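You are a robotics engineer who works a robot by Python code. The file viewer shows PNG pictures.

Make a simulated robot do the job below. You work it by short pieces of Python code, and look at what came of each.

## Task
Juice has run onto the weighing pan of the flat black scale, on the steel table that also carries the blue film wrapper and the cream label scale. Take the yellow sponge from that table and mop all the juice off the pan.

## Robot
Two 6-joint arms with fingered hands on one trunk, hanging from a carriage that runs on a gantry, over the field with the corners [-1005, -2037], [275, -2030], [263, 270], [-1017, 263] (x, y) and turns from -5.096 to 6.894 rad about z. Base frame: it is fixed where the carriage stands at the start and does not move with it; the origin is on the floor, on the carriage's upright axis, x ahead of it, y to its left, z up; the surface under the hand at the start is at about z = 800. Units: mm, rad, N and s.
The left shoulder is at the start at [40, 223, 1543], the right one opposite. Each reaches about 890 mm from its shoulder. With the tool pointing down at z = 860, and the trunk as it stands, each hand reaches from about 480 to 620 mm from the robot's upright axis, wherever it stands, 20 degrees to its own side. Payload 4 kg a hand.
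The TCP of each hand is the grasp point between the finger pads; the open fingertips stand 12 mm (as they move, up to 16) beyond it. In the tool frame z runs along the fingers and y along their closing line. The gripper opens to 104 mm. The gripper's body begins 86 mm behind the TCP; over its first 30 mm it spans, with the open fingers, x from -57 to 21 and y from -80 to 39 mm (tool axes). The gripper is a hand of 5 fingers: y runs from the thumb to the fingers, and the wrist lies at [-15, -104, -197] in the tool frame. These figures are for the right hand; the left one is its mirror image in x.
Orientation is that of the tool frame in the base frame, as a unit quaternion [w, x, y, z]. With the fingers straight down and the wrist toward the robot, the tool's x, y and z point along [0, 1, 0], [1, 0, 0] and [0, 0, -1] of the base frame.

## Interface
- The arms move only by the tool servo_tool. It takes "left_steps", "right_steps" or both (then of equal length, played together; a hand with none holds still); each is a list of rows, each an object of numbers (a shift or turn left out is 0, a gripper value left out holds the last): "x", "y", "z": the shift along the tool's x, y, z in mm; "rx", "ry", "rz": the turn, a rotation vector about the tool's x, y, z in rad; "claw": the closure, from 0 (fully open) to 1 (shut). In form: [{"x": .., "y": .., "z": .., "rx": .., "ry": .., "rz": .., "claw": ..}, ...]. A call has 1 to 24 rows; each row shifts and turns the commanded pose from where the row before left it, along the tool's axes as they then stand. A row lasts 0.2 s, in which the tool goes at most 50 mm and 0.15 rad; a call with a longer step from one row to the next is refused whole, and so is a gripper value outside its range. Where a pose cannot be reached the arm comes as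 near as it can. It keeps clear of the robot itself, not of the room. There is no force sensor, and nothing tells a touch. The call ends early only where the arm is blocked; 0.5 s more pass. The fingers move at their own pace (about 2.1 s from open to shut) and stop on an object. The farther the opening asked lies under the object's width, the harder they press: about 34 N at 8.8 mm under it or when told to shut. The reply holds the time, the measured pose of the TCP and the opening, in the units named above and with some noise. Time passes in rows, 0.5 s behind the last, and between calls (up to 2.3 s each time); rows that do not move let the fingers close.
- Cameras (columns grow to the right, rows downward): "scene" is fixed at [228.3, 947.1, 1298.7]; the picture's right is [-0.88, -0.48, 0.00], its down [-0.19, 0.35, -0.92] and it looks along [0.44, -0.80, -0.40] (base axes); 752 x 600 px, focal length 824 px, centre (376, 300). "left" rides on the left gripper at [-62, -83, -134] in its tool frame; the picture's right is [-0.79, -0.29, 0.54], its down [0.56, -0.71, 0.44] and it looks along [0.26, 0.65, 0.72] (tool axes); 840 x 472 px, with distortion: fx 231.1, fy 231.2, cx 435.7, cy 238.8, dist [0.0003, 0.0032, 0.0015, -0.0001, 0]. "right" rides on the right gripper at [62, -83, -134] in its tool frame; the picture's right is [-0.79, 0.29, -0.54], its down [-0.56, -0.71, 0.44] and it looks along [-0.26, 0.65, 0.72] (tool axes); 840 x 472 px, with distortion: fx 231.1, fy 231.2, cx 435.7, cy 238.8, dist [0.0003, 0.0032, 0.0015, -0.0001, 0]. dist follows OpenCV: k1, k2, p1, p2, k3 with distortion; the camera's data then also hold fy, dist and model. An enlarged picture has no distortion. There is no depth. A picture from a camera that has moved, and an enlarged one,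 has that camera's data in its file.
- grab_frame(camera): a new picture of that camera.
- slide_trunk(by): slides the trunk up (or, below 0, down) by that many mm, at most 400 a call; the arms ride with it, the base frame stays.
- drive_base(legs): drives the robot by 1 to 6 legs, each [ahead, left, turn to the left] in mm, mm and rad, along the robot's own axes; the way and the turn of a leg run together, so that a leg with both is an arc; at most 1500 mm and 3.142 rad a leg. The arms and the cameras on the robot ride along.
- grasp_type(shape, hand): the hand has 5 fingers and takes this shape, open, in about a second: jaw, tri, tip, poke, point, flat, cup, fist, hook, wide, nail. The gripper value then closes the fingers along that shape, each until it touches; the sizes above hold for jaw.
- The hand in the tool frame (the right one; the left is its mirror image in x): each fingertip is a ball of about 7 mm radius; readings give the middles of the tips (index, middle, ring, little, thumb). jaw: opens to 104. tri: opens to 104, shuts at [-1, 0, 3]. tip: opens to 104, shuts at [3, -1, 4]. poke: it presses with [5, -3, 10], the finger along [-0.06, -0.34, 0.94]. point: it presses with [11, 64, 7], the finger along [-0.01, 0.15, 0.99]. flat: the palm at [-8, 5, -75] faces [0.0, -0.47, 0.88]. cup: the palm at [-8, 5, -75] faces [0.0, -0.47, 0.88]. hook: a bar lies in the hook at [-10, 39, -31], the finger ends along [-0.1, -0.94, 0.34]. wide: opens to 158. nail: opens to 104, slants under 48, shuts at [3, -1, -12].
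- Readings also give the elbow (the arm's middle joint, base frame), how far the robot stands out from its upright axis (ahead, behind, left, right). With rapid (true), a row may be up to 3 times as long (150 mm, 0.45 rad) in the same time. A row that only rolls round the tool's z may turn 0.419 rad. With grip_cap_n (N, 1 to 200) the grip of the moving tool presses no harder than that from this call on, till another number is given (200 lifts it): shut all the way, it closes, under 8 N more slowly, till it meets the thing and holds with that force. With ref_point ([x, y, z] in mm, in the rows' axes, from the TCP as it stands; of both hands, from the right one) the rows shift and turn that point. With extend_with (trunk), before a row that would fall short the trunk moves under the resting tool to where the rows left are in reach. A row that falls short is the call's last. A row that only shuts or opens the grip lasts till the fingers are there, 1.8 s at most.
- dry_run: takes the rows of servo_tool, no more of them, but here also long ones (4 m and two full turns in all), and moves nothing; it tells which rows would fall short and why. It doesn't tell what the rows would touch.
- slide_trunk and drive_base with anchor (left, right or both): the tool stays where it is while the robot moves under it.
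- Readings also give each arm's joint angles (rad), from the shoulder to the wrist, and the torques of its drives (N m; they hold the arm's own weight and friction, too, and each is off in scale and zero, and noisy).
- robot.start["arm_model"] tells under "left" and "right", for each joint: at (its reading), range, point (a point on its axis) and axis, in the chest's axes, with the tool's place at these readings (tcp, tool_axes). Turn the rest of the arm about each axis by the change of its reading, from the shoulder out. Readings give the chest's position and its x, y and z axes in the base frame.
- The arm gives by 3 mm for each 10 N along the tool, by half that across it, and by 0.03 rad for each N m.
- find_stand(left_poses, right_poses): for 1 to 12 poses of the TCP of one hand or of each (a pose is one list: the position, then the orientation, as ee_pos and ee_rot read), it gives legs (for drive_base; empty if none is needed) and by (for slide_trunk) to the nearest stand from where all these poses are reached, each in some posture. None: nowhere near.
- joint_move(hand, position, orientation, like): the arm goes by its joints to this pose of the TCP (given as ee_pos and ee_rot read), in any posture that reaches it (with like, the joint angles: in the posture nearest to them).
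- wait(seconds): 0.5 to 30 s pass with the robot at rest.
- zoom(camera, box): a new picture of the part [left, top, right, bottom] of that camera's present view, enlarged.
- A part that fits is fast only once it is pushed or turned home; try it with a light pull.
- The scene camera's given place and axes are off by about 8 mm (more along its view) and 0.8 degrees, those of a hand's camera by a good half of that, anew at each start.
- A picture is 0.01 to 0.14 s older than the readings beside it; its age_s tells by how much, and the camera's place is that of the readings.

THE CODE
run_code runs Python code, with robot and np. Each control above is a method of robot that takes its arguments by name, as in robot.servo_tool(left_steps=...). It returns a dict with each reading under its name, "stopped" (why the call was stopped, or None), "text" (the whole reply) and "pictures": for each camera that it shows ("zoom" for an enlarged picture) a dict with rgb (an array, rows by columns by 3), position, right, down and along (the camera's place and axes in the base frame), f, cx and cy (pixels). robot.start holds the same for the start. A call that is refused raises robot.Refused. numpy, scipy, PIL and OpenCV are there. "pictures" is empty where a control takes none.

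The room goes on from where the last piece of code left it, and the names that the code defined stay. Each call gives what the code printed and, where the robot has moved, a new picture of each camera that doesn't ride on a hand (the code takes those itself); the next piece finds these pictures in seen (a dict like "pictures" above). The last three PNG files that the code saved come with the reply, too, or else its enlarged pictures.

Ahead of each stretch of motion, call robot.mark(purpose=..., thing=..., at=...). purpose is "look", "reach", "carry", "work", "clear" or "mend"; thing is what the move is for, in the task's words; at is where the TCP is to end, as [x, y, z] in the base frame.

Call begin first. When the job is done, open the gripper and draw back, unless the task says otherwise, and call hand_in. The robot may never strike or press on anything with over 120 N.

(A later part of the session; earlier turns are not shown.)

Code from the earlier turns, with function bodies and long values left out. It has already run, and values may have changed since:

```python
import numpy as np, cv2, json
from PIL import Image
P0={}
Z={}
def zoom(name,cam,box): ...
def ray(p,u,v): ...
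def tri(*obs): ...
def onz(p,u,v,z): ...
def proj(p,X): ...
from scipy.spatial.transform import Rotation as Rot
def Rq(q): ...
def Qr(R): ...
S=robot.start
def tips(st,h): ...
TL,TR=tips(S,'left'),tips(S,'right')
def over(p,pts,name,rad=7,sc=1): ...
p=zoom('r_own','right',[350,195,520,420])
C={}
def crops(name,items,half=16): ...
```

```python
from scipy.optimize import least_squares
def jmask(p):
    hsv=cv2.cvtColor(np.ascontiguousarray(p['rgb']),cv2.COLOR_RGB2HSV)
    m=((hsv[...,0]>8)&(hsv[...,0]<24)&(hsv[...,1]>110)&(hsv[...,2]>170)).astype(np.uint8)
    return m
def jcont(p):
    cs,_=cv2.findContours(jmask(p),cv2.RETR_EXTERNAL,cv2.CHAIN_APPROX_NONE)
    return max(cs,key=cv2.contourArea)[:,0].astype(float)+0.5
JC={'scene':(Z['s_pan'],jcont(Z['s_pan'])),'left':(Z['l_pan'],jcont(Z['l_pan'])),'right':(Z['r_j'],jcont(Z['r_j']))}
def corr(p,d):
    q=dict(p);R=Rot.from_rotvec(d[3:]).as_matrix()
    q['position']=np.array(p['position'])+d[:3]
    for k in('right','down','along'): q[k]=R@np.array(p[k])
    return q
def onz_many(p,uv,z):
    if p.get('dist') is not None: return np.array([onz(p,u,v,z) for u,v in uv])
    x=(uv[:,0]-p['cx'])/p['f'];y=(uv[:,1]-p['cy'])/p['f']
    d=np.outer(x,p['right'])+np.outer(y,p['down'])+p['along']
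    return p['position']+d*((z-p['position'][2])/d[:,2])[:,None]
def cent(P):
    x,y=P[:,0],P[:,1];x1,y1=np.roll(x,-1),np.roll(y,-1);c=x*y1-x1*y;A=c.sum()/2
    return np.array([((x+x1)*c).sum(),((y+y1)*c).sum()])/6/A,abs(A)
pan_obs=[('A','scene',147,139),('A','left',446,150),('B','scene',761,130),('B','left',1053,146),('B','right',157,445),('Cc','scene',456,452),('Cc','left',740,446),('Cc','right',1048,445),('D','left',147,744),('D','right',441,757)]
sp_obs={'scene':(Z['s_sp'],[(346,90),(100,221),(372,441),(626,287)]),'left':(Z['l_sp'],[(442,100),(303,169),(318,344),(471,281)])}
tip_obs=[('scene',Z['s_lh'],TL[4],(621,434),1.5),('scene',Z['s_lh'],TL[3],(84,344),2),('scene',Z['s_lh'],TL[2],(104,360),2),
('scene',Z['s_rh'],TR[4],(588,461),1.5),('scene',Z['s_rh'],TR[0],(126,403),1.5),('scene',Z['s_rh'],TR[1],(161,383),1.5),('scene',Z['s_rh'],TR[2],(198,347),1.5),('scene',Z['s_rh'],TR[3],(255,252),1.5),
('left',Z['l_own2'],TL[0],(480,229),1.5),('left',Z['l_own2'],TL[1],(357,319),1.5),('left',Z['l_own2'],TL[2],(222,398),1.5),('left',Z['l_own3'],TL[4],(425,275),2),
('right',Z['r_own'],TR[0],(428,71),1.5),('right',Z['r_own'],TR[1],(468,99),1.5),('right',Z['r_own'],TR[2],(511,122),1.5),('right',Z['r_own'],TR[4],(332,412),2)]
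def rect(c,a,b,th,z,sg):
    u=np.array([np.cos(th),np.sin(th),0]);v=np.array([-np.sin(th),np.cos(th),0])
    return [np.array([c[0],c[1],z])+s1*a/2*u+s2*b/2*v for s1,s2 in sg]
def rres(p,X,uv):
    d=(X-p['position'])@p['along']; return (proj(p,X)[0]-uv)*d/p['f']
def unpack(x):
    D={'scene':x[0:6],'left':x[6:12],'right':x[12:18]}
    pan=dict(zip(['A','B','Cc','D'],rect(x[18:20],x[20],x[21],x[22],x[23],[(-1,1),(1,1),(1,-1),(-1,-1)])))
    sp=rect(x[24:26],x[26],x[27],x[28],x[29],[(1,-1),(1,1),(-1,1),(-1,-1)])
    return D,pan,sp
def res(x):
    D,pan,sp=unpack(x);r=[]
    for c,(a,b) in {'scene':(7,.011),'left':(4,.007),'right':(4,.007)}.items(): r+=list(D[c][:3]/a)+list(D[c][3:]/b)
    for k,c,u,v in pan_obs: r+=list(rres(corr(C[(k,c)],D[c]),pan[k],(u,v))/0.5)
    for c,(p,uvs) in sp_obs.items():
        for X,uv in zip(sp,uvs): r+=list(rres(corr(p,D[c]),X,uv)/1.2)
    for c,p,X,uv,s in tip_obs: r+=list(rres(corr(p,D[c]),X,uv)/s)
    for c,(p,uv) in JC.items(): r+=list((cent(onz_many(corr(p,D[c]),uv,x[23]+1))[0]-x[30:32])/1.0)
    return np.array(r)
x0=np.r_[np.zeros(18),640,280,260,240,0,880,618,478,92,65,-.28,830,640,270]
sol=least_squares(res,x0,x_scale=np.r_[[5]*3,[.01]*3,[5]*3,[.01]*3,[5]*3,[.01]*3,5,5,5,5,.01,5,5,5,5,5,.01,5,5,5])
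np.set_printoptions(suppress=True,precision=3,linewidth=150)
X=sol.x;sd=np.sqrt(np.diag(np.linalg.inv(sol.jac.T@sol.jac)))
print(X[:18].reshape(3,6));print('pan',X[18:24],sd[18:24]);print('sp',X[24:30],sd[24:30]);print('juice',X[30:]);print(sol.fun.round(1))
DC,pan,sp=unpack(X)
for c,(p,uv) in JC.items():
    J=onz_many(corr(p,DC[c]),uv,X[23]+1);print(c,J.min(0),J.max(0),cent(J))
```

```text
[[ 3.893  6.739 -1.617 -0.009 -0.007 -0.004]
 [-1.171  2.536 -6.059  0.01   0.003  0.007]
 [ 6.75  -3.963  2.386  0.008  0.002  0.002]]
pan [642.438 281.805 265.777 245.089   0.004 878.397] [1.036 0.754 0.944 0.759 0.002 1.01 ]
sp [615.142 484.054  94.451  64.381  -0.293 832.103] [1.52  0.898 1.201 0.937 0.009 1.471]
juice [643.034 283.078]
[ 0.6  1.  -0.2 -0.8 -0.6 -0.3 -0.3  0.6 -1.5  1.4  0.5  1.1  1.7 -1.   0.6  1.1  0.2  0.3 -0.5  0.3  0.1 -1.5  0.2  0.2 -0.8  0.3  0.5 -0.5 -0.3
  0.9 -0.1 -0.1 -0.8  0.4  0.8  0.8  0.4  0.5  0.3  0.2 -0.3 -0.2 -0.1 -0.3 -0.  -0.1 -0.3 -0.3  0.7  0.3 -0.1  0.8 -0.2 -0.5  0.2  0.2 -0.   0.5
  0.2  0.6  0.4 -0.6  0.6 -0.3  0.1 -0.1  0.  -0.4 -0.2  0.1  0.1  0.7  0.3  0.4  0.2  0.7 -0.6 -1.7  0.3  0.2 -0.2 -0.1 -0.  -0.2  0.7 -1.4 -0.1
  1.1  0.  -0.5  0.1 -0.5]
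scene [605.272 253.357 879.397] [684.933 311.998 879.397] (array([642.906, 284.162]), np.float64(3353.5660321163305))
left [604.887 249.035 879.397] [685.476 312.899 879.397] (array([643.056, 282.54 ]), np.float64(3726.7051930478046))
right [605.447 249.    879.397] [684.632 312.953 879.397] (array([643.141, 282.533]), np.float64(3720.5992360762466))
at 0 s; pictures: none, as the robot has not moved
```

```python
sc=corr(P0['scene'],DC['scene']);lc=corr(P0['left'],DC['left']);rc=corr(P0['right'],DC['right'])
ss=corr(Z['s_sp'],DC['scene']);ls=corr(Z['l_sp'],DC['left'])
print('crate corner',tri((corr(C[('K','scene')],DC['scene']),753,731),(corr(C[('K','left')],DC['left']),1072,744)))
print('machine corner foot',tri((sc,40,482),(lc,406,166)), onz(sc,40,482,800),onz(sc,211,365,800),onz(rc,349,151,800))
print('black panel',tri((sc,75,422),(lc,411,137)),tri((sc,130,389),(lc,434,117)),tri((sc,113,285),(lc,403,71)))
print('handle bottom',tri((sc,60,320),(lc,372,102)))
print('paper corner',onz(sc,620,375,800),onz(sc,403,330,800),onz(lc,652,20,800),onz(rc,421,297,800),tri((lc,652,20),(rc,421,297)))
# sponge side edges
for z in (798,800,802,804): 
    print(z,onz(ss,250,467,z),onz(ss,500,490,z),onz(ls,440,349,z))
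print(np.array(sp))
def topview(p,z,x0,x1,y0,y1,s=2):
    xs=np.arange(x1,x0,-1/s);ys=np.arange(y1,y0,-1/s)
    G=np.stack(np.meshgrid(xs,ys,indexing='ij'),-1).reshape(-1,2);G=np.c_[G,np.full(len(G),z)]
    uv=proj(p,G).reshape(len(xs),len(ys),2).astype(np.float32)
    im=cv2.remap(np.ascontiguousarray(p['rgb']),uv[...,0]-.5,uv[...,1]-.5,cv2.INTER_LINEAR)
    for x in range(int(np.ceil(x0/50))*50,int(x1),50):
        cv2.line(im,(0,int((x1-x)*s)),(8,int((x1-x)*s)),(255,0,0));cv2.putText(im,str(x),(10,int((x1-x)*s)+4),0,.4,(255,0,0))
    for y in range(int(np.ceil(y0/50))*50,int(y1),50):
        cv2.line(im,(int((y1-y)*s),0),(int((y1-y)*s),8),(255,0,0));cv2.putText(im,str(y),(int((y1-y)*s)-12,20),0,.4,(255,0,0))
    return im
Image.fromarray(np.hstack([topview(sc,800,250,950,50,700,1),topview(lc,800,250,950,50,700,1)])).save('top.png')
Image.fromarray(topview(corr(Z['r_j'],DC['right']),879.4,580,710,220,350,5)).save('topj.png')
```

```text
crate corner (array([362.2, 267.5, 897.4]), [0.2, 0.2])
machine corner foot (array([796.7, 553.2, 846.9]), [5.6, 5.6]) [865.076 505.687 800.   ] [875.766 221.513 800.   ] [874.973 251.523 800.   ]
black panel (array([806.7, 498.4, 884.4]), [0.6, 0.6]) (array([804.7, 427.5, 885.1]), [0.1, 0.1]) (array([809.9, 426.3, 997.2]), [0.6, 0.6])
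handle bottom (array([ 787.5,  511.3, 1001.2]), [1.6, 1.6])
paper corner [402.675  -3.076 800.   ] [704.646   7.976 800.   ] [697.321  19.902 800.   ] [702.001  18.717 800.   ] (array([702.8,  16.6, 796.6]), [1.3, 1.3])
798 [621.447 515.848 798.   ] [572.755 497.106 798.   ] [572.866 493.858 798.   ]
800 [619.887 517.603 800.   ] [571.39  498.936 800.   ] [571.042 493.54  800.   ]
802 [618.328 519.359 802.   ] [570.026 500.766 802.   ] [569.219 493.221 802.   ]
804 [616.768 521.114 804.   ] [568.661 502.597 804.   ] [567.396 492.902 804.   ]
[[651.071 439.607 832.103]
 [669.647 501.25  832.103]
 [579.213 528.502 832.103]
 [560.637 466.859 832.103]]
at 0 s; pictures: top.png, topj.png
```

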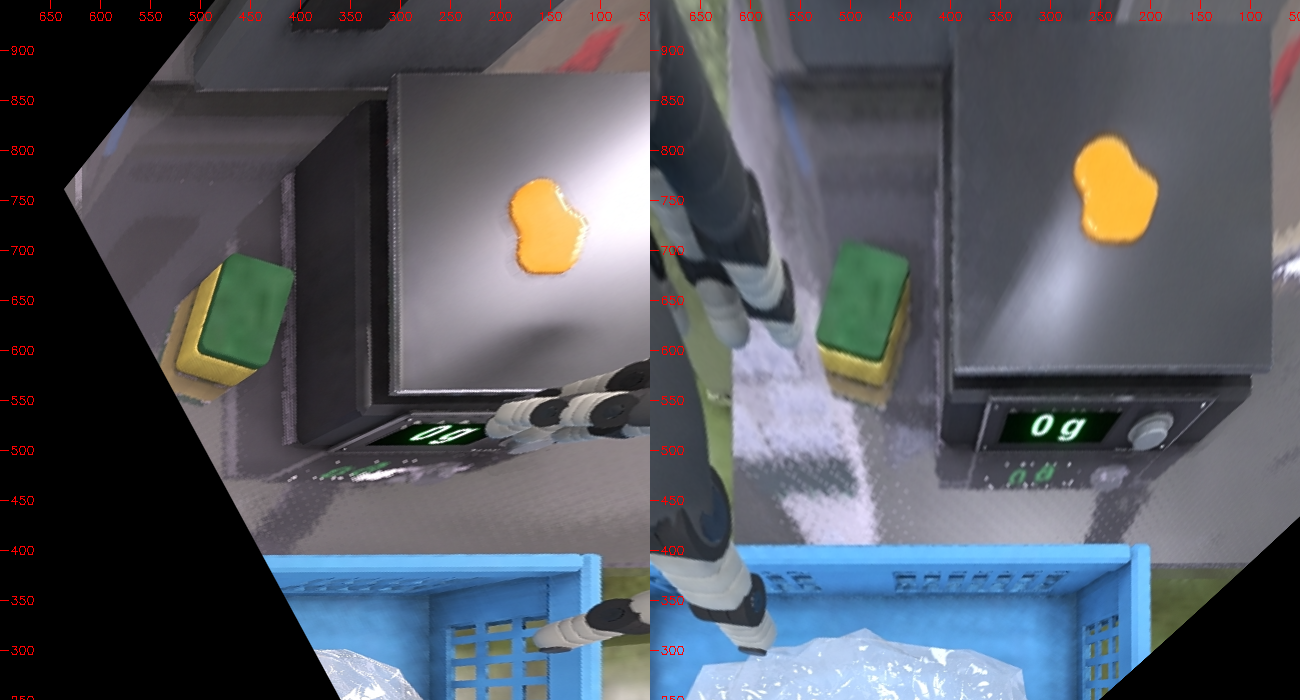

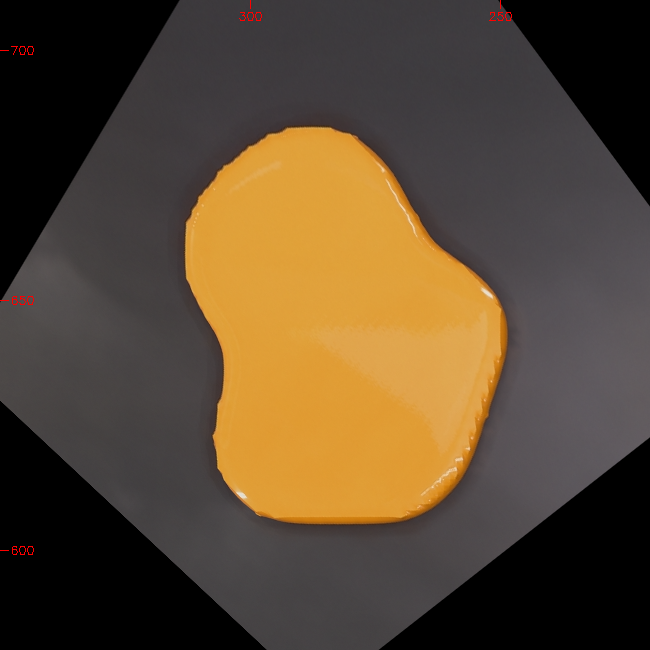

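```python
def Ryaw(a):
    y=np.array([np.cos(a),np.sin(a),0]);z=np.array([0,0,-1.]);return np.stack([np.cross(y,z),y,z],1)
def pose(p,a): return [float(v) for v in list(p)+Qr(Ryaw(a))]
for name,a,aw in [('long',-0.293,-0.293),('narrow fingers to scale',-1.864,-1.57),('narrow thumb to scale',1.278,0.0)]:
    ps=[pose([615,484,827],a),pose([615,484,930],a),pose([580,283,905],aw),pose([700,283,905],aw)]
    for h in('left','right'):
        try:
            r=robot.find_stand(**{h+'_poses':ps}); print(name,h,r['text'])
        except Exception as e: print(name,h,e)
```

```text
long left legs: [[75.0, 75.0, 0.0]]
by: -300.0
long right legs: [[75.0, 150.0, 0.0], [0.0, 0.0, 1.047]]
by: -300.0
narrow fingers to scale left legs: [[225.0, 75.0, 0.0]]
by: -300.0
narrow fingers to scale right legs: [[225.6, 269.6, 0.0], [0.0, 0.0, 1.571]]
by: -100.0
narrow thumb to scale left legs: [[75.0, 0.0, 0.0]]
by: -300.0
narrow thumb to scale right legs: [[150.6, 269.2, 0.0], [0.0, 0.0, 0.524]]
by: -200.0
at 0 s; pictures: scene
```

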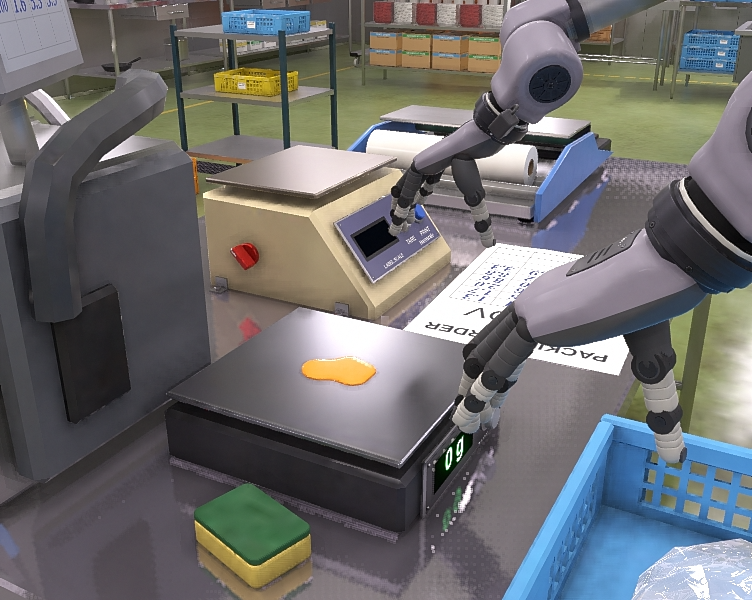

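```python
AM=S['arm_model']
def fk(h,q):
    m=AM[h];R=np.eye(3);t=np.zeros(3);pts=[]
    for i in range(7):
        p=np.array(m['point'][i]);a=np.array(m['axis'][i]);pts.append(R@p+t)
        if np.linalg.norm(a)<.5: continue
        Ri=Rot.from_rotvec(a/np.linalg.norm(a)*(q[i]-m['at'][i])).as_matrix()
        t=R@(p-Ri@p)+t;R=R@Ri
    return R@np.array(m['tcp'])+t,R@np.array(m['tool_axes']).T,np.array(pts)
idx=[0,1,3,4,5,6]
def ik(h,p,R,stand,q0):
    cx,cy,cz,th=stand;Rc=Rot.from_euler('z',th).as_matrix();pc=Rc.T@(np.array(p)-[cx,cy,cz]);Rr=Rc.T@R
    rg=np.array(AM[h]['range'])[idx]
    def f(x):
        q=np.zeros(7);q[idx]=x;a,b,_=fk(h,q);return np.r_[a-pc,300*Rot.from_matrix(b@Rr.T).as_rotvec()]
    s=least_squares(f,np.clip(np.array(q0)[idx],rg[:,0]+1e-4,rg[:,1]-1e-4),bounds=(rg[:,0],rg[:,1]))
    q=np.zeros(7);q[idx]=s.x;pts=fk(h,q)[2]@Rc.T+[cx,cy,cz]
    return q,np.linalg.norm(s.fun),pts
def chain(h,ps,stand,q0):
    out=[];q=q0
    for p,a in ps:
        q,e,pts=ik(h,p,Ryaw(a),stand,q);out.append((q,e,pts))
    return out
qL=S['left_joint angles'];qR=S['right_joint angles']
for stand in [(100,80,1543,0),(200,100,1543,0),(150,100,1443,0),(220,120,1443,0),(75,75,1393,0)]:
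    print('STAND',stand)
    q,e,pts=ik('right',S['right_ee_pos'],Ryaw(0),stand,qR);print(' right',q,round(e,1),pts[3].round())
    for name,a,aw in [('long',-0.293,-0.293),('fingers to scale',-1.864,-1.57),('thumb to scale',1.278,0.0)]:
        o=chain('left',[([500,490,980],a/2),([615,484,930],a),([615,484,827],a),([580,283,905],aw),([700,283,905],aw)],stand,qL)
        print(' ',name)
        for q,e,pts in o[2:]: print('    ',q,round(e,1),pts[3].round())
```

```text
STAND (100, 80, 1543, 0)
 right [ 0.888 -0.356  0.     0.035  2.269  0.564 -2.247] 90.5 [ 409.  -23. 1363.]
  long
     [ 0.547  0.293  0.     0.339  1.105 -0.51  -1.26 ] 13.4 [ 337.  402. 1277.]
     [ 0.744  0.008  0.     0.035  0.868 -0.336 -1.081] 94.3 [ 395.  306. 1310.]
     [ 0.845 -0.043  0.     0.035  0.494 -0.301 -0.703] 16.0 [ 417.  288. 1337.]
  fingers to scale
     [ 0.673  0.283  0.     0.321  0.756 -1.276 -2.376] 99.3 [ 370.  399. 1303.]
     [ 0.857  0.069  0.     0.035  0.8   -1.123 -2.074] 15.7 [ 419.  327. 1341.]
     [ 0.819  0.038  0.     0.307  0.709 -1.148 -1.893] 54.6 [ 412.  316. 1330.]
  thumb to scale
     [ 0.589  0.081  0.     0.035 -1.017 -0.63   2.084] 22.0 [ 356.  331. 1275.]
     [ 0.03  -0.148  0.     1.293 -0.192 -0.681  0.064] 0.0 [ 180.  252. 1204.]
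     [ 0.46  -0.111  0.     0.682 -0.226 -0.506  0.178] 0.0 [ 319.  265. 1250.]
STAND (200, 100, 1543, 0)
 right [ 0.774 -0.401  0.     0.035  2.052  0.624 -2.054] 156.1 [ 483.   11. 1338.]
  long
     [ 0.041  0.297  0.     1.041  0.847 -0.574 -0.819] 0.0 [ 284.  424. 1215.]
     [-0.236 -0.156  0.     1.618  0.103 -0.774 -0.429] 0.0 [ 190.  270. 1205.]
     [ 0.113 -0.121  0.     1.255  0.101 -0.752 -0.37 ] 0.0 [ 308.  282. 1207.]
  fingers to scale
     [ 0.576  0.298  0.     0.329  0.808 -1.323 -2.428] 41.4 [ 445.  424. 1284.]
     [ 0.754  0.069  0.     0.035  0.852 -1.16  -2.143] 74.4 [ 497.  347. 1314.]
     [ 0.875  0.032  0.     0.035  0.777 -1.09  -2.033] 5.5 [ 523.  334. 1346.]
  thumb to scale
     [ 0.157  0.039  0.     0.722 -0.809 -0.85   1.818] 0.0 [ 324.  337. 1208.]
     [-0.255 -0.234  0.     1.56  -0.237 -0.66   0.004] 0.0 [ 185.  243. 1211.]
     [ 0.092 -0.181  0.     1.204 -0.254 -0.659  0.106] 0.0 [ 301.  261. 1209.]
STAND (150, 100, 1443, 0)
 right [ 1.035 -0.401  0.     0.035  2.461  0.876 -2.423] 179.5 [ 478.   11. 1307.]
  long
     [ 0.021  0.344  0.     1.377  0.642 -0.817 -0.495] 0.0 [ 227.  439. 1120.]
     [-0.132 -0.195  0.     1.842  0.035 -1.1   -0.386] 0.0 [ 176.  256. 1104.]
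     [ 0.214 -0.138  0.     1.445  0.056 -1.041 -0.32 ] 0.0 [ 292.  276. 1116.]
  fingers to scale
     [ 0.743  0.32   0.     0.328  0.766 -1.512 -2.336] 12.2 [ 433.  431. 1223.]
     [ 0.945  0.07   0.     0.035  0.774 -1.353 -1.979] 102.2 [ 486.  347. 1266.]
     [ 1.046  0.034  0.     0.035  0.72  -1.252 -1.901] 23.4 [ 503.  335. 1297.]
  thumb to scale
     [ 0.158  0.033  0.     1.108 -0.648 -1.145  1.515] 0.0 [ 274.  334. 1108.]
     [-0.154 -0.293  0.     1.803 -0.242 -0.996 -0.08 ] 0.0 [ 169.  224. 1113.]
     [ 0.193 -0.209  0.     1.414 -0.229 -0.964  0.039] 0.0 [ 284.  252. 1118.]
STAND (220, 120, 1443, 0)
 right [ 0.972 -0.401  0.     0.035  2.437  0.922 -2.411] 231.6 [ 539.   31. 1290.]
  long
     [-0.211  0.351  0.     1.609  0.586 -0.783 -0.396] 0.0 [ 222.  461. 1121.]
     [-0.332 -0.315  0.     2.003 -0.012 -1.067 -0.487] 0.0 [ 182.  236. 1124.]
     [ 0.011 -0.227  0.     1.681 -0.014 -1.078 -0.36 ] 0.0 [ 294.  266. 1108.]
  fingers to scale
     [-1.152  2.227  0.     2.128  1.559  0.009 -1.072] 188.3 [ 464.  616. 1501.]
     [-1.152  2.566  0.     2.222  1.434  0.363 -0.424] 140.5 [ 536.  530. 1533.]
     [-1.152  2.566  0.     2.005  1.097  0.44  -0.046] 170.5 [ 536.  530. 1533.]
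  thumb to scale
     [-0.058 -0.008  0.     1.36  -0.681 -1.183  1.504] 0.0 [ 270.  340. 1098.]
     [-0.354 -0.401  0.     1.955 -0.254 -0.938 -0.188] 5.4 [ 179.  209. 1135.]
     [-0.011 -0.31   0.     1.64  -0.295 -0.98  -0.026] 0.0 [ 287.  238. 1115.]
STAND (75, 75, 1393, 0)
 right [ 1.183 -0.401  0.     0.035  2.59   0.93  -2.519] 138.1 [ 420.  -14. 1301.]
  long
     [ 0.252  0.37   0.     1.237  0.664 -0.929 -0.523] 0.0 [ 224.  422. 1090.]
     [ 0.094 -0.102  0.     1.766  0.092 -1.243 -0.318] 0.0 [ 177.  263. 1055.]
     [ 0.45  -0.069  0.     1.271  0.12  -1.1   -0.303] 0.0 [ 292.  274. 1097.]
  fingers to scale
     [ 0.872  0.334  0.     0.323  0.723 -1.56  -2.285] 41.4 [ 383.  411. 1207.]
     [ 1.086  0.095  0.     0.035  0.734 -1.418 -1.907] 72.6 [ 432.  331. 1260.]
     [ 1.031  0.06   0.     0.308  0.683 -1.408 -1.759] 7.1 [ 425.  319. 1242.]
  thumb to scale
     [ 0.379  0.074  0.     0.964 -0.588 -1.189  1.439] 0.0 [ 270.  324. 1085.]
     [ 0.074 -0.196  0.     1.741 -0.179 -1.166 -0.036] 0.0 [ 170.  231. 1059.]
     [ 0.425 -0.134  0.     1.258 -0.152 -1.041  0.048] 0.0 [ 283.  252. 1095.]
at 0 s; pictures: none, as the robot has not moved
```

```python
def margin(h,q):
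    rg=np.array(AM[h]['range']);return np.minimum(q-rg[:,0],rg[:,1]-q)[idx].min()
out=[]
for x in (120,160,200):
  for y in (150,190,230):
    for z in (1543,1463):
      for th in (0,):
        st=(x,y,z,th);q=qR;ok=True;ms=[]
        for f in np.linspace(0.1,1,6):
            q,e,pts=ik('right',S['right_ee_pos'],Ryaw(0),(x*f,y*f,1543,th*f),q);ms.append(round(margin('right',q),2));ok&=e<1
        q,e,pts=ik('right',S['right_ee_pos'],Ryaw(0),st,q);ms.append(round(margin('right',q),2));ok&=e<1
        line=f'{st} R {ok} {np.array(ms)}'
        for name,a,aw in [('long',-0.293,-0.293),('thumb',1.278,0.0)]:
            o=chain('left',[([500,490,980],a/2),([615,484,930],a),([615,484,827],a),([580,283,905],aw),([720,283,905],aw)],st,qL)
            line+=f' | {name} '+' '.join(f'{margin("left",q):.2f}/{q[3]:.2f}' for q,e,pts in o[2:])
        print(line)
```

```text
(120, 150, 1543, 0) R False [0. 0. 0. 0. 0. 0. 0.] | long 0.58/0.74 0.16/1.36 0.22/0.64 | thumb 0.00/0.03 0.10/1.29 0.19/0.56
(120, 150, 1463, 0) R False [0. 0. 0. 0. 0. 0. 0.] | long 0.61/1.24 0.09/1.65 0.19/1.11 | thumb 0.35/0.87 0.02/1.60 0.14/1.06
(120, 190, 1543, 0) R False [0. 0. 0. 0. 0. 0. 0.] | long 0.51/0.81 0.07/1.30 0.16/0.54 | thumb 0.00/0.03 0.03/1.22 0.14/0.44
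(120, 190, 1463, 0) R False [0. 0. 0. 0. 0. 0. 0.] | long 0.52/1.28 0.00/1.61 0.12/1.05 | thumb 0.28/0.86 0.00/1.53 0.07/0.99
(120, 230, 1543, 0) R False [0. 0. 0. 0. 0. 0. 0.] | long 0.43/0.84 0.00/1.23 0.11/0.36 | thumb 0.00/0.03 0.00/1.10 0.11/0.22
(120, 230, 1463, 0) R False [0. 0. 0. 0. 0. 0. 0.] | long 0.43/1.30 0.00/1.53 0.05/0.98 | thumb 0.21/0.83 0.00/1.46 0.01/0.90
(160, 150, 1543, 0) R False [0. 0. 0. 0. 0. 0. 0.] | long 0.59/0.96 0.13/1.48 0.21/0.93 | thumb 0.37/0.50 0.07/1.40 0.16/0.86
(160, 150, 1463, 0) R False [0. 0. 0. 0. 0. 0. 0.] | long 0.63/1.39 0.06/1.77 0.17/1.30 | thumb 0.34/1.06 0.00/1.71 0.11/1.25
(160, 190, 1543, 0) R False [0. 0. 0. 0. 0. 0. 0.] | long 0.51/1.01 0.04/1.43 0.14/0.86 | thumb 0.30/0.49 0.00/1.34 0.10/0.78
(160, 190, 1463, 0) R False [0. 0. 0. 0. 0. 0. 0.] | long 0.53/1.42 0.00/1.72 0.08/1.25 | thumb 0.27/1.04 0.00/1.65 0.03/1.19
(160, 230, 1543, 0) R False [0. 0. 0. 0. 0. 0. 0.] | long 0.43/1.03 0.00/1.35 0.08/0.77 | thumb 0.25/0.44 0.00/1.21 0.05/0.66
(160, 230, 1463, 0) R False [0. 0. 0. 0. 0. 0. 0.] | long 0.44/1.43 0.00/1.65 0.01/1.18 | thumb 0.19/1.01 0.00/1.59 0.00/1.08
(200, 150, 1543, 0) R False [0. 0. 0. 0. 0. 0. 0.] | long 0.60/1.12 0.11/1.58 0.19/1.13 | thumb 0.36/0.74 0.05/1.50 0.14/1.06
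(200, 150, 1463, 0) R False [0. 0. 0. 0. 0. 0. 0.] | long 0.65/1.51 0.02/1.87 0.14/1.45 | thumb 0.33/1.21 0.00/1.81 0.07/1.41
(200, 190, 1543, 0) R False [0. 0. 0. 0. 0. 0. 0.] | long 0.52/1.16 0.01/1.53 0.11/1.07 | thumb 0.29/0.73 0.00/1.43 0.07/0.99
(200, 190, 1463, 0) R False [0. 0. 0. 0. 0. 0. 0.] | long 0.54/1.54 0.00/1.82 0.05/1.41 | thumb 0.25/1.19 0.00/1.76 0.00/1.34
(200, 230, 1543, 0) R False [0. 0. 0. 0. 0. 0. 0.] | long 0.44/1.18 0.00/1.46 0.05/0.99 | thumb 0.23/0.69 0.00/1.32 0.02/0.89
(200, 230, 1463, 0) R False [0. 0. 0. 0. 0. 0. 0.] | long 0.44/1.55 0.00/1.76 0.00/1.33 | thumb 0.18/1.16 0.00/1.70 0.00/1.24
at 0 s; pictures: none, as the robot has not moved
```

```python
print('label scale base',onz(sc,376,320,800),onz(sc,452,265,800),onz(sc,210,285,800))
o,d=ray(sc,317,196); y0=onz(sc,376,320,800)[1]
for uv in [(317,196),(207,181),(309,216),(334,222),(373,283)]:
    o,d=ray(sc,*uv);print(uv,o+d*(y0-15-o[1])/d[1])
def ride(p,st):
    return Rot.from_euler('z',st[3]).as_matrix()@np.array(p)+[st[0],st[1],0]
for st in [(60,170,1543,-.4),(40,170,1543,-.45),(30,190,1543,-.5),(60,140,1543,-.35),(80,130,1543,-.3),(70,150,1543,-.4)]:
    print(st,'L',ride(S['left_ee_pos'],st).round(),'R',ride(S['right_ee_pos'],st).round())
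    o=chain('left',[([615,484,930],-.293),([615,484,820],-.293),([643,360,900],-.1),([643,200,900],-.1),([600,283,900],-.1),([690,283,900],-.1)],st,qL)
    for q,e,pts in o: print('    ',q,round(e,1),pts[3].round(),round(margin('left',q),2))
```

```text
label scale base [754.611  -3.854 800.   ] [ 748.674 -264.067  800.   ] [1054.186    3.701  800.   ]
(317, 196) [859.499 -18.854 968.106]
(207, 181) [1061.522  -18.854  964.924]
(309, 216) [874.509 -18.854 935.789]
(334, 222) [831.691 -18.854 933.051]
(373, 283) [767.637 -18.854 850.18 ]
(60, 170, 1543, -0.4) L [ 564.  498. 1019.] R [660.   9. 982.]
     [-0.215  0.563  0.     1.423  0.56  -0.587  0.04 ] 0.0 [ 225.  542. 1252.] 0.94
     [ 0.075  0.423  0.     0.826  0.917 -0.37  -0.565] 0.0 [ 288.  469. 1232.] 0.79
     [ 0.016  0.215  0.     1.232 -0.002 -0.635  0.366] 0.0 [ 245.  414. 1207.] 0.62
     [ 0.181 -0.082  0.     1.038 -0.436 -0.634  0.565] 0.0 [ 257.  298. 1211.] 0.32
     [-0.037  0.033  0.     1.317 -0.247 -0.674  0.457] 0.0 [ 204.  363. 1198.] 0.43
     [ 0.24   0.091  0.     0.974 -0.167 -0.602  0.415] 0.0 [ 298.  345. 1217.] 0.49
(40, 170, 1543, -0.45) L [ 560.  472. 1019.] R [631. -21. 982.]
     [-0.222  0.606  0.     1.381  0.593 -0.55   0.073] 0.0 [ 229.  544. 1260.] 0.93
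     [ 0.107  0.461  0.     0.746  1.031 -0.354 -0.637] 0.0 [ 296.  464. 1240.] 0.71
     [ 0.025  0.267  0.     1.195  0.026 -0.618  0.41 ] 0.0 [ 247.  418. 1212.] 0.67
     [ 0.203 -0.025  0.     1.011 -0.397 -0.634  0.599] 0.0 [ 258.  302. 1212.] 0.38
     [-0.024  0.089  0.     1.291 -0.219 -0.672  0.51 ] 0.0 [ 206.  372. 1200.] 0.49
     [ 0.261  0.144  0.     0.929 -0.132 -0.585  0.444] 0.0 [ 300.  347. 1222.] 0.55
(30, 190, 1543, -0.5) L [ 564.  466. 1019.] R [611. -30. 982.]
     [-0.25   0.611  0.     1.389  0.535 -0.533  0.171] 0.0 [ 231.  559. 1262.] 0.9
     [ 0.073  0.46   0.     0.774  0.954 -0.327 -0.514] 0.0 [ 292.  475. 1238.] 0.74
     [ 0.02   0.276  0.     1.186 -0.008 -0.618  0.484] 0.0 [ 249.  431. 1213.] 0.68
     [ 0.22  -0.008  0.     0.98  -0.419 -0.636  0.667] 0.0 [ 263.  314. 1214.] 0.39
     [-0.017  0.1    0.     1.274 -0.249 -0.677  0.58 ] 0.0 [ 210.  385. 1200.] 0.5
     [ 0.267  0.159  0.     0.908 -0.157 -0.583  0.51 ] 0.0 [ 302.  357. 1223.] 0.56
(60, 140, 1543, -0.35) L [ 547.  493. 1019.] R [667.   9. 982.]
     [-0.153  0.575  0.     1.365  0.667 -0.603 -0.101] 0.0 [ 225.  516. 1253.] 0.98
     [ 0.181  0.445  0.     0.687  1.111 -0.406 -0.824] 0.0 [ 305.  445. 1243.] 0.65
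     [ 0.047  0.231  0.     1.202  0.075 -0.627  0.267] 0.0 [ 244.  394. 1210.] 0.63
     [ 0.185 -0.072  0.     1.046 -0.37  -0.627  0.474] 0.0 [ 253.  281. 1211.] 0.33
     [-0.024  0.054  0.     1.312 -0.173 -0.669  0.37 ] 0.0 [ 201.  346. 1199.] 0.45
     [ 0.264  0.1    0.     0.951 -0.101 -0.59   0.321] 0.0 [ 297.  327. 1220.] 0.5
(80, 130, 1543, -0.3) L [ 549.  507. 1019.] R [693.  30. 982.]
     [-0.152  0.554  0.     1.392  0.67  -0.626 -0.149] 0.0 [ 224.  509. 1249.] 0.96
     [ 0.156  0.426  0.     0.744  1.066 -0.425 -0.81 ] 0.0 [ 301.  444. 1238.] 0.71
     [ 0.03   0.202  0.     1.24   0.078 -0.64   0.212] 0.0 [ 243.  385. 1207.] 0.6
     [ 0.15  -0.109  0.     1.093 -0.372 -0.631  0.413] 0.0 [ 250.  271. 1209.] 0.29
     [-0.047  0.021  0.     1.347 -0.167 -0.671  0.305] 0.0 [ 200.  334. 1198.] 0.42
     [ 0.234  0.067  0.     1.005 -0.103 -0.608  0.271] 0.0 [ 295.  321. 1216.] 0.47
(70, 150, 1543, -0.4) L [ 574.  478. 1019.] R [670. -11. 982.]
     [-0.263  0.608  0.     1.43   0.611 -0.548  0.037] 0.0 [ 229.  538. 1262.] 0.89
     [ 0.042  0.458  0.     0.838  1.01  -0.37  -0.627] 0.0 [ 293.  463. 1236.] 0.8
     [-0.032  0.252  0.     1.272  0.038 -0.628  0.364] 0.0 [ 245.  411. 1209.] 0.65
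     [ 0.127 -0.058  0.     1.117 -0.386 -0.65   0.526] 0.0 [ 253.  293. 1206.] 0.34
     [-0.085  0.067  0.     1.365 -0.206 -0.673  0.448] 0.0 [ 203.  361. 1198.] 0.47
     [ 0.186  0.121  0.     1.045 -0.119 -0.617  0.391] 0.0 [ 296.  342. 1213.] 0.52
at 0 s; pictures: none, as the robot has not moved
```

```python
robot.mark(purpose='reach',thing='yellow sponge',at=[613,477,821])
st=robot.drive_base(legs=[[42,175,-0.4]])
print(st['text'])
def hc(p,h,st):
    # correct a hand picture by the fitted mount offset (kept in the tool frame)
    R0=Rq(S[h+'_ee_rot']);R1=Rq(st[h+'_ee_rot']);M=R1@R0.T
    return corr(p,np.r_[M@DC[h][:3],M@DC[h][3:]])
r=robot.grab_frame(camera='left');P1=r['pictures']['left']
Image.fromarray(P1['rgb']).save('left1.png')
uv=proj(hc(P1,'left',st),np.array(sp));print(uv)
c=uv.mean(0);p=zoom('l_sp2','left',[int(c[0]-70),int(c[1]-55),int(c[0]+70),int(c[1]+55)])
over(hc(p,'left',st),sp,'l_sp2.png',rad=1);print(proj(hc(p,'left',st),np.array(sp)))
```

```text
t: 1.8
left_ee_pos: [580.0, 493.4, 1019.2]
left_ee_rot: [0.001, 0.833, 0.554, -0.001]
left_gripper_width: 103.6
left_shape: jaw
left_fingertips: [[-11.1, 58.1, 3.3], [9.7, 59.6, 4.3], [31.0, 58.7, 0.6], [55.1, 54.9, -18.2], [-0.2, -58.2, 2.1]]
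left_joint angles: [-0.606, 0.906, 0.0, 1.826, 0.524, -0.517, 0.415]
left_joint torques: [3.27, 9.31, -0.1, 4.51, -0.86, 0.76, -0.04]
left_elbow: [215.2, 640.9, 1351.4]
right_ee_pos: [675.7, 4.8, 980.8]
right_ee_rot: [0.0, 0.833, 0.553, 0.0]
right_gripper_width: 103.6
right_shape: jaw
right_fingertips: [[10.4, 57.5, 3.0], [-10.3, 59.2, 4.3], [-31.2, 59.4, 0.2], [-54.8, 55.6, -18.3], [-0.2, -58.9, 1.8]]
right_joint angles: [0.855, -0.387, 0.0, 0.237, 2.416, 0.59, -2.421]
right_joint torques: [18.06, -7.03, 1.15, 6.8, 0.59, -0.66, 0.11]
right_elbow: [314.7, -39.7, 1356.1]
trunk travel left (down, up): [-716.0, 84.0]
robot x, y, heading: [74.7, 167.2, -0.394]
stands out: [691.0, 127.0, 568.0, 295.0]
chest position: [74.3, 164.6, 1542.6]
chest axes: [[0.922, -0.3873, 0.0001], [0.3873, 0.922, 0.0001], [-0.0001, 0.0, 1.0]]
[[498.792 262.837]
 [465.574 287.927]
 [498.725 346.093]
 [540.829 318.024]]
l_sp2 (475, 840, 3) {'position': array([ 478.1,  467.1, 1155.4]), 'right': array([-0.571, -0.616, -0.543]), 'down': array([-0.434,  0.788, -0.437]), 'along': array([ 0.697, -0.014, -0.717]), 'f': 998.9, 'cx': 142.0, 'cy': -39.4, 'age_s': 0.128}
[[414.633  64.291]
 [271.048 172.625]
 [413.989 422.948]
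 [595.82  301.939]]
at 2 s; pictures: scene, left1.png, l_sp2.png
```

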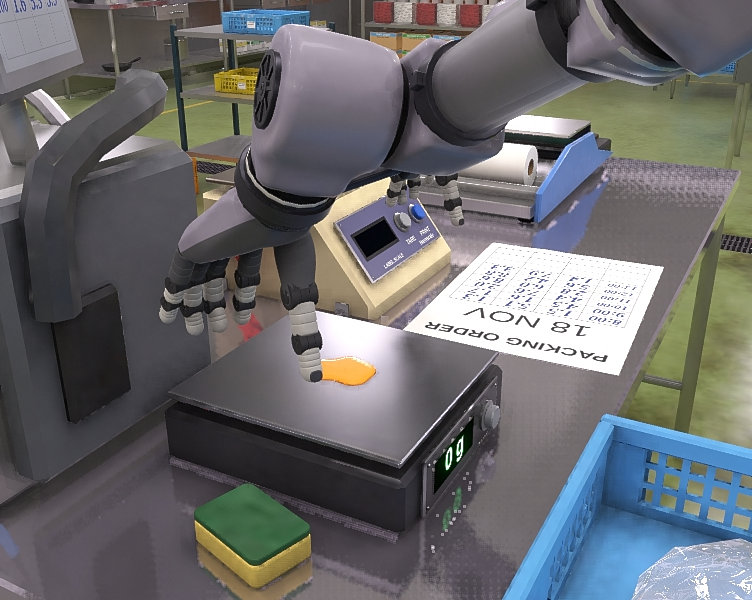

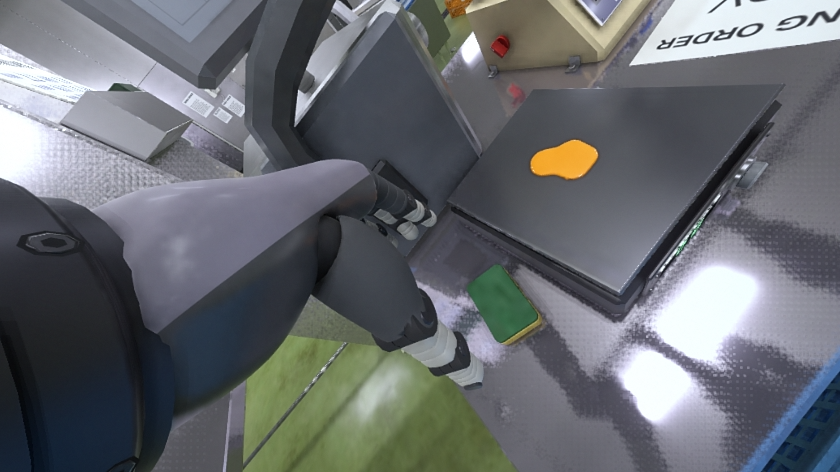

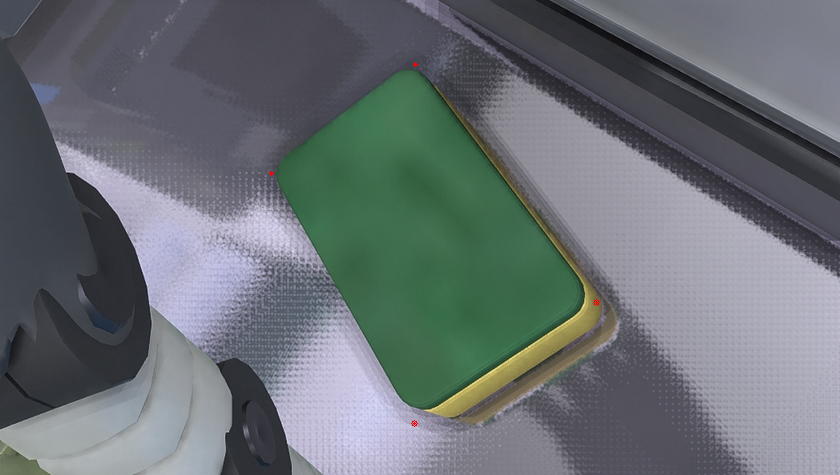

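```python
from scipy.spatial import ConvexHull
def gcont(p):
    hsv=cv2.cvtColor(np.ascontiguousarray(p['rgb']),cv2.COLOR_RGB2HSV)
    m=((hsv[...,0]>50)&(hsv[...,0]<88)&(hsv[...,1]>70)).astype(np.uint8)
    m=cv2.morphologyEx(m,cv2.MORPH_OPEN,np.ones((3,3)))
    cs,_=cv2.findContours(m,cv2.RETR_EXTERNAL,cv2.CHAIN_APPROX_NONE)
    return max(cs,key=cv2.contourArea)[::6,0].astype(float)+0.5
def rbox(L,W,r,zs,n=7):
    P=[]
    for z,ins in zs:
        for k,(sx,sy) in enumerate([(1,1),(-1,1),(-1,-1),(1,-1)]):
            for t in np.linspace(0,np.pi/2,n)+k*np.pi/2:
                P.append([sx*(L/2-r)+(r-ins)*np.cos(t),sy*(W/2-r)+(r-ins)*np.sin(t),z])
    return np.array(P)
def sil(p,P,uv):
    q=proj(p,P);H=ConvexHull(q).equations;d=(P.mean(0)-p['position'])@p['along']
    return (uv@H[:,:2].T+H[:,2]).max(1)*d/p['f']
views=[(ss,gcont(ss)),(ls,gcont(ls)),(hc(Z['l_sp2'],'left',st),gcont(Z['l_sp2']))]
def f(x):
    P=rbox(x[2],x[3],x[6],[(0,1.2),(-1.2,0),(-x[7],0)])@Rot.from_euler('z',x[4]).as_matrix().T+[x[0],x[1],x[5]]
    return np.concatenate([sil(p,P,uv) for p,uv in views])
s_=least_squares(f,[615,484,94,64,-.29,832,7,6],loss='soft_l1',f_scale=.5);print(s_.x,np.std(s_.fun));SP=s_.x
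def rows_for(R0,p0,way):
    # way: list of (pos,R,claw or None); one row each
    rows=[];R=R0.copy();p=np.array(p0,float)
    for pos,Rn,cl in way:
        d=R.T@(np.array(pos)-p);rv=Rot.from_matrix(R.T@Rn).as_rotvec()
        row=dict(zip(['x','y','z','rx','ry','rz'],[float(v) for v in np.r_[d,rv]]))
        if cl is not None: row['claw']=float(cl)
        rows.append(row);R=Rn;p=np.array(pos,float)
    return rows
yaw=SP[4];Rg=Ryaw(yaw)
G=np.array([SP[0],SP[1],822.])-7*Rg[:,0]
print(G)
p0=np.array(st['left_ee_pos']);R0=Rq(st['left_ee_rot']);a0=np.arctan2(R0[1,1],R0[0,1]);print(a0)
PRE=G+[0,0,36]
way=[]
for fz,fx in zip([.12,.35,.6,.82,.95,1],[.2,.5,.8,.95,1,1]):
    way.append((np.r_[p0[:2]+(PRE[:2]-p0[:2])*fx,p0[2]+(PRE[2]-p0[2])*fz],Ryaw(a0+(yaw-a0)*fx),0))
rows=rows_for(R0,p0,way)
print(robot.dry_run(left_steps=rows+[{'z':36}])['text'])
```

```text
[615.849 483.764  92.816  63.515  -0.296 832.996   6.572   7.762] 0.5184178038167148
[613.805 477.069 822.   ]
-0.3970082557107383
every row is in reach
left fingertips at the last pose, as now bent (base frame): [[665.0, 449.0, 819.0], [672.0, 469.0, 818.0], [678.0, 489.0, 822.0], [681.0, 513.0, 840.0], [556.0, 494.0, 820.0]]
at 2 s; pictures: scene
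```

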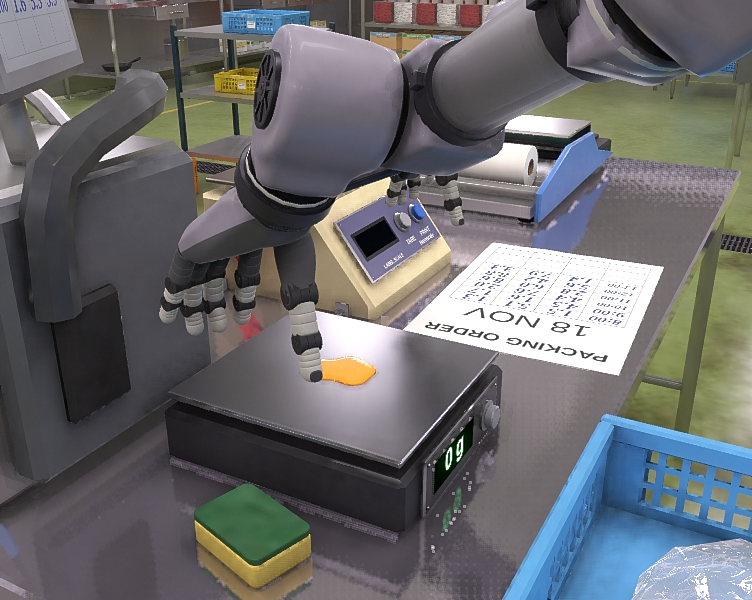

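```python
robot.mark(purpose='reach',thing='yellow sponge',at=[float(v) for v in G])
st=robot.servo_tool(left_steps=rows)
def brief(st): print('t',st['t'],'stopped',st['stopped'],st['left_ee_pos'],st['left_ee_rot'],'w',st['left_gripper_width'],'\n tips',st['left_fingertips'],'\n q',st['left_joint angles'],'tau',st['left_joint torques'],'chest',st['chest position'])
brief(st);CMD=(PRE.copy(),Rg.copy())
def spbox(x,z0=800): return rbox(x[2],x[3],x[6],[(0,1.2),(z0-x[5],0)],n=3)@Rot.from_euler('z',x[4]).as_matrix().T+[x[0],x[1],x[5]]
p=zoom('s3','scene',[140,400,380,600]);over(corr(p,DC['scene']),tips(st,'left'),'s3.png')
p=zoom('l3','left',[370,170,600,410]);over(hc(p,'left',st),spbox(SP),'l3.png',rad=.3)
```

```text
t 3.5 stopped None [613.1, 477.8, 859.6] [-0.001, 0.804, 0.594, 0.003] w 103.6 
 tips [[-11.1, 58.1, 3.3], [9.7, 59.6, 4.3], [31.0, 58.7, 0.6], [55.1, 54.9, -18.2], [-0.2, -58.2, 2.1]] 
 q [-0.115, 0.452, 0.0, 1.148, 0.653, -0.438, -0.213] tau [7.68, 8.06, -0.24, 5.36, -0.7, 0.79, -0.05] chest [74.5, 165.1, 1542.6]
s3 (600, 752, 3) {'position': array([ 228.3,  947.1, 1298.7]), 'right': array([-0.876, -0.481,  0.   ]), 'down': array([-0.194,  0.353, -0.915]), 'along': array([ 0.441, -0.802, -0.403]), 'f': 2472.7, 'cx': 724.0, 'cy': -300.0, 'age_s': 0.13}
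l3 (475, 840, 3) {'position': array([515.5, 441.4, 992.7]), 'right': array([-0.507, -0.666, -0.547]), 'down': array([-0.509,  0.744, -0.433]), 'along': array([ 0.695,  0.06 , -0.716]), 'f': 458.3, 'cx': 322.2, 'cy': 136.6, 'age_s': 0.116}
at 3 s; pictures: scene, s3.png, l3.png
```

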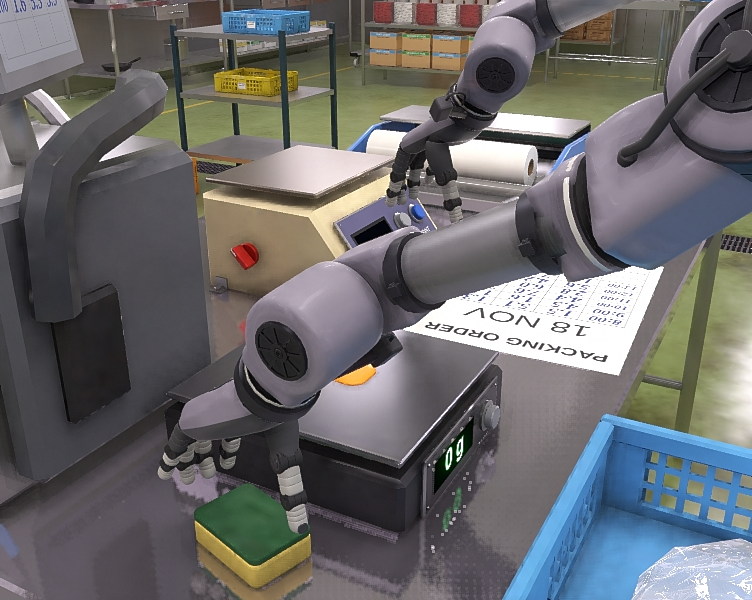

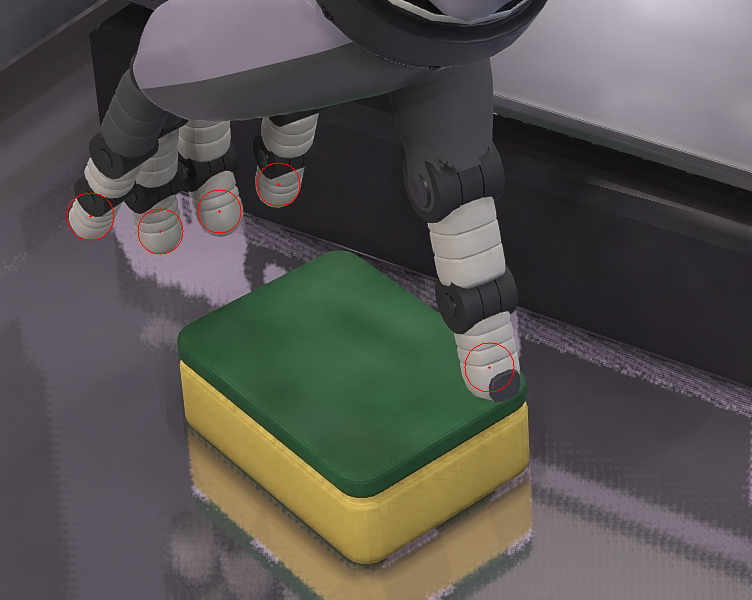

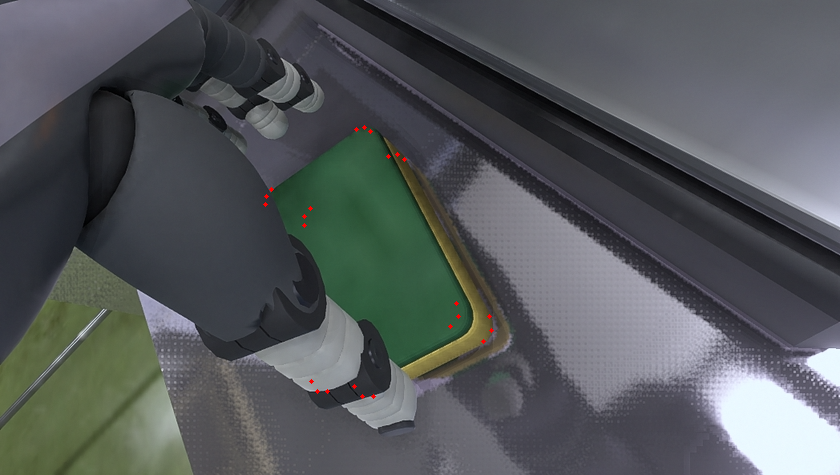

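```python
def go(way,**kw):
    global CMD
    rows=rows_for(CMD[1],CMD[0],way)
    st=robot.servo_tool(left_steps=rows,**kw)
    CMD=(np.array(way[-1][0],float),way[-1][1].copy());brief(st);return st
st=go([(G+[0,0,20],Rg,0),(G+[0,0,6],Rg,0),(G,Rg,0),(G,Rg,0),(G,Rg,0.26)],grip_cap_n=20)
p=zoom('s4','scene',[140,400,380,600]);over(corr(p,DC['scene']),tips(st,'left'),'s4.png')
p=zoom('l4','left',[370,170,600,410]);over(hc(p,'left',st),spbox(SP),'l4.png',rad=.3)
```

```text
t 5.4 stopped None [613.1, 478.3, 821.9] [-0.001, 0.805, 0.594, 0.004] w 82.4 
 tips [[-9.9, 47.8, 3.0], [10.1, 49.4, 3.3], [29.3, 46.2, 0.8], [51.8, 44.4, -12.8], [0.6, -50.2, 3.5]] 
 q [-0.009, 0.417, 0.0, 0.932, 0.824, -0.365, -0.456] tau [8.79, 8.23, -0.15, 5.44, -0.52, 0.62, -0.05] chest [74.5, 165.1, 1542.6]
s4 (600, 752, 3) {'position': array([ 228.3,  947.1, 1298.7]), 'right': array([-0.876, -0.481,  0.   ]), 'down': array([-0.194,  0.353, -0.915]), 'along': array([ 0.441, -0.802, -0.403]), 'f': 2472.7, 'cx': 724.0, 'cy': -300.0, 'age_s': 0.115}
l4 (475, 840, 3) {'position': array([515. , 443. , 956.7]), 'right': array([-0.505, -0.667, -0.548]), 'down': array([-0.509,  0.743, -0.435]), 'along': array([ 0.697,  0.059, -0.715]), 'f': 458.3, 'cx': 322.2, 'cy': 136.6, 'age_s': 0.128}
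at 6 s; pictures: scene, s4.png, l4.png
```

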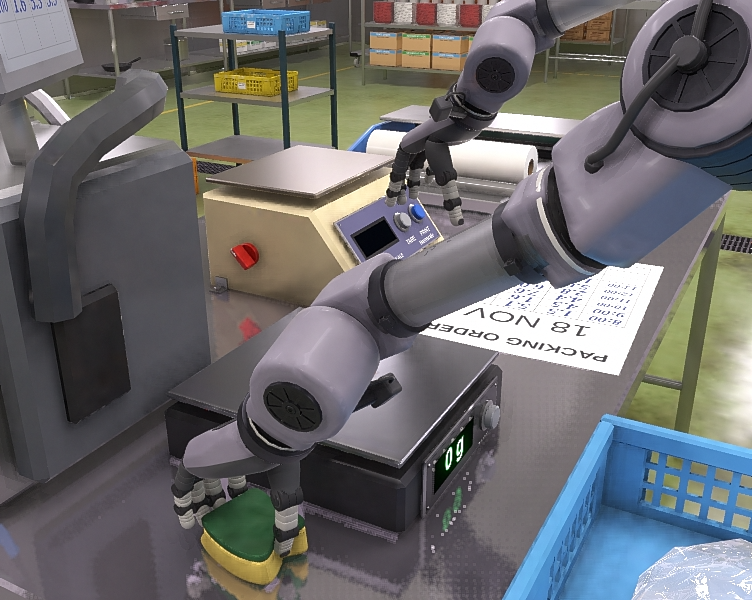

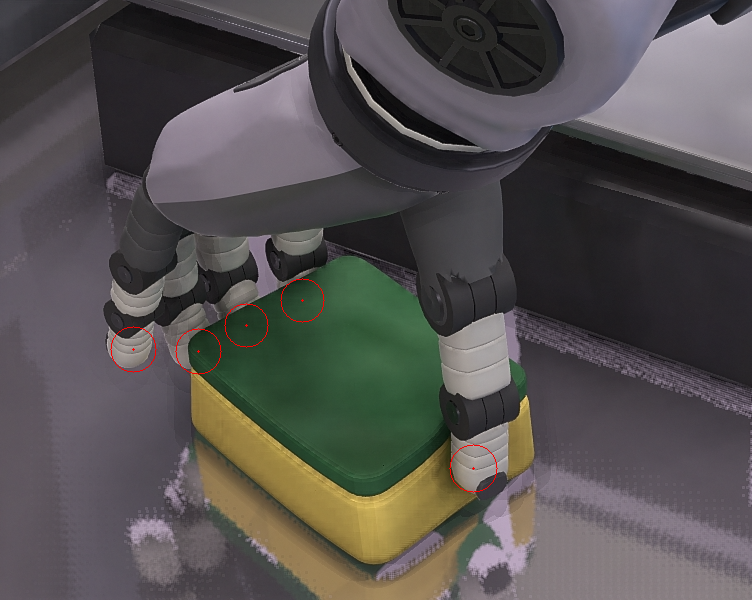

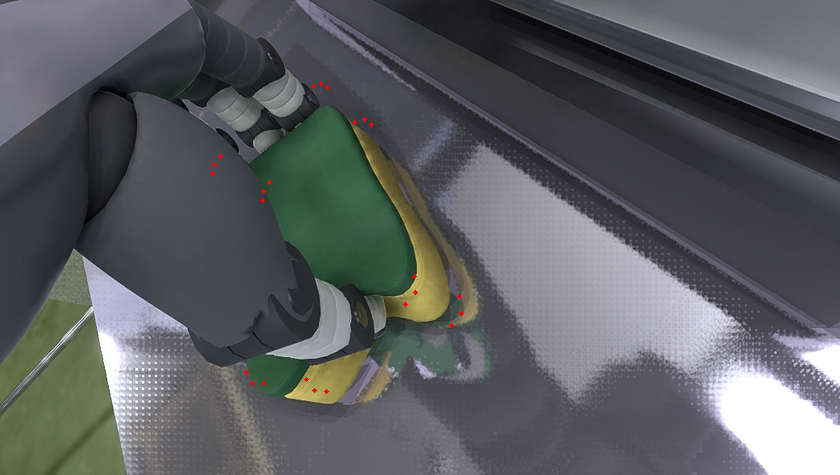

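```python
p=zoom('s4b','scene',[170,470,330,600])
r=robot.grab_frame(camera='right');Image.fromarray(r['pictures']['right']['rgb']).save('right1.png')
print(r['left_gripper_width'] if 'left_gripper_width' in r else r.keys())
PAN=878.4
aw=-0.15;Rw=Ryaw(aw)
def tcp_for(c,z,R): return np.array([c[0],c[1],z])-7*R[:,0]
hold=822-800.5
W0=tcp_for((655,352),PAN+hold,Rw)
way=[(G+[0,0,15],Rg,None),(G+[0,0,50],Rg,None),(G+[2,-4,88],Ryaw(yaw+.02),None),(G+[10,-32,108],Ryaw(yaw+.06),None),(G+[24,-76,110],Ryaw(yaw+.1),None),(W0+[-3,16,22],Rw,None),(W0+[0,0,12],Rw,None)]
print(W0,robot.dry_run(left_steps=rows_for(CMD[1],CMD[0],way)+[{'z':14},{'x':-140}])['text'])
```

```text
s4b (600, 752, 3) {'position': array([ 228.3,  947.1, 1298.7]), 'right': array([-0.876, -0.481,  0.   ]), 'down': array([-0.194,  0.353, -0.915]), 'along': array([ 0.441, -0.802, -0.403]), 'f': 3804.2, 'cx': 957.5, 'cy': -784.6, 'age_s': 0.119}
dict_keys(['stopped', 'text', 'taken', 'pictures'])
[653.954 345.079 899.9  ] every row is in reach
left fingertips at the last pose, as now bent (base frame): [[667.0, 192.0, 893.0], [670.0, 210.0, 893.0], [671.0, 229.0, 897.0], [669.0, 250.0, 909.0], [590.0, 212.0, 894.0]]
at 7 s; pictures: scene, s4b.png, right1.png
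```

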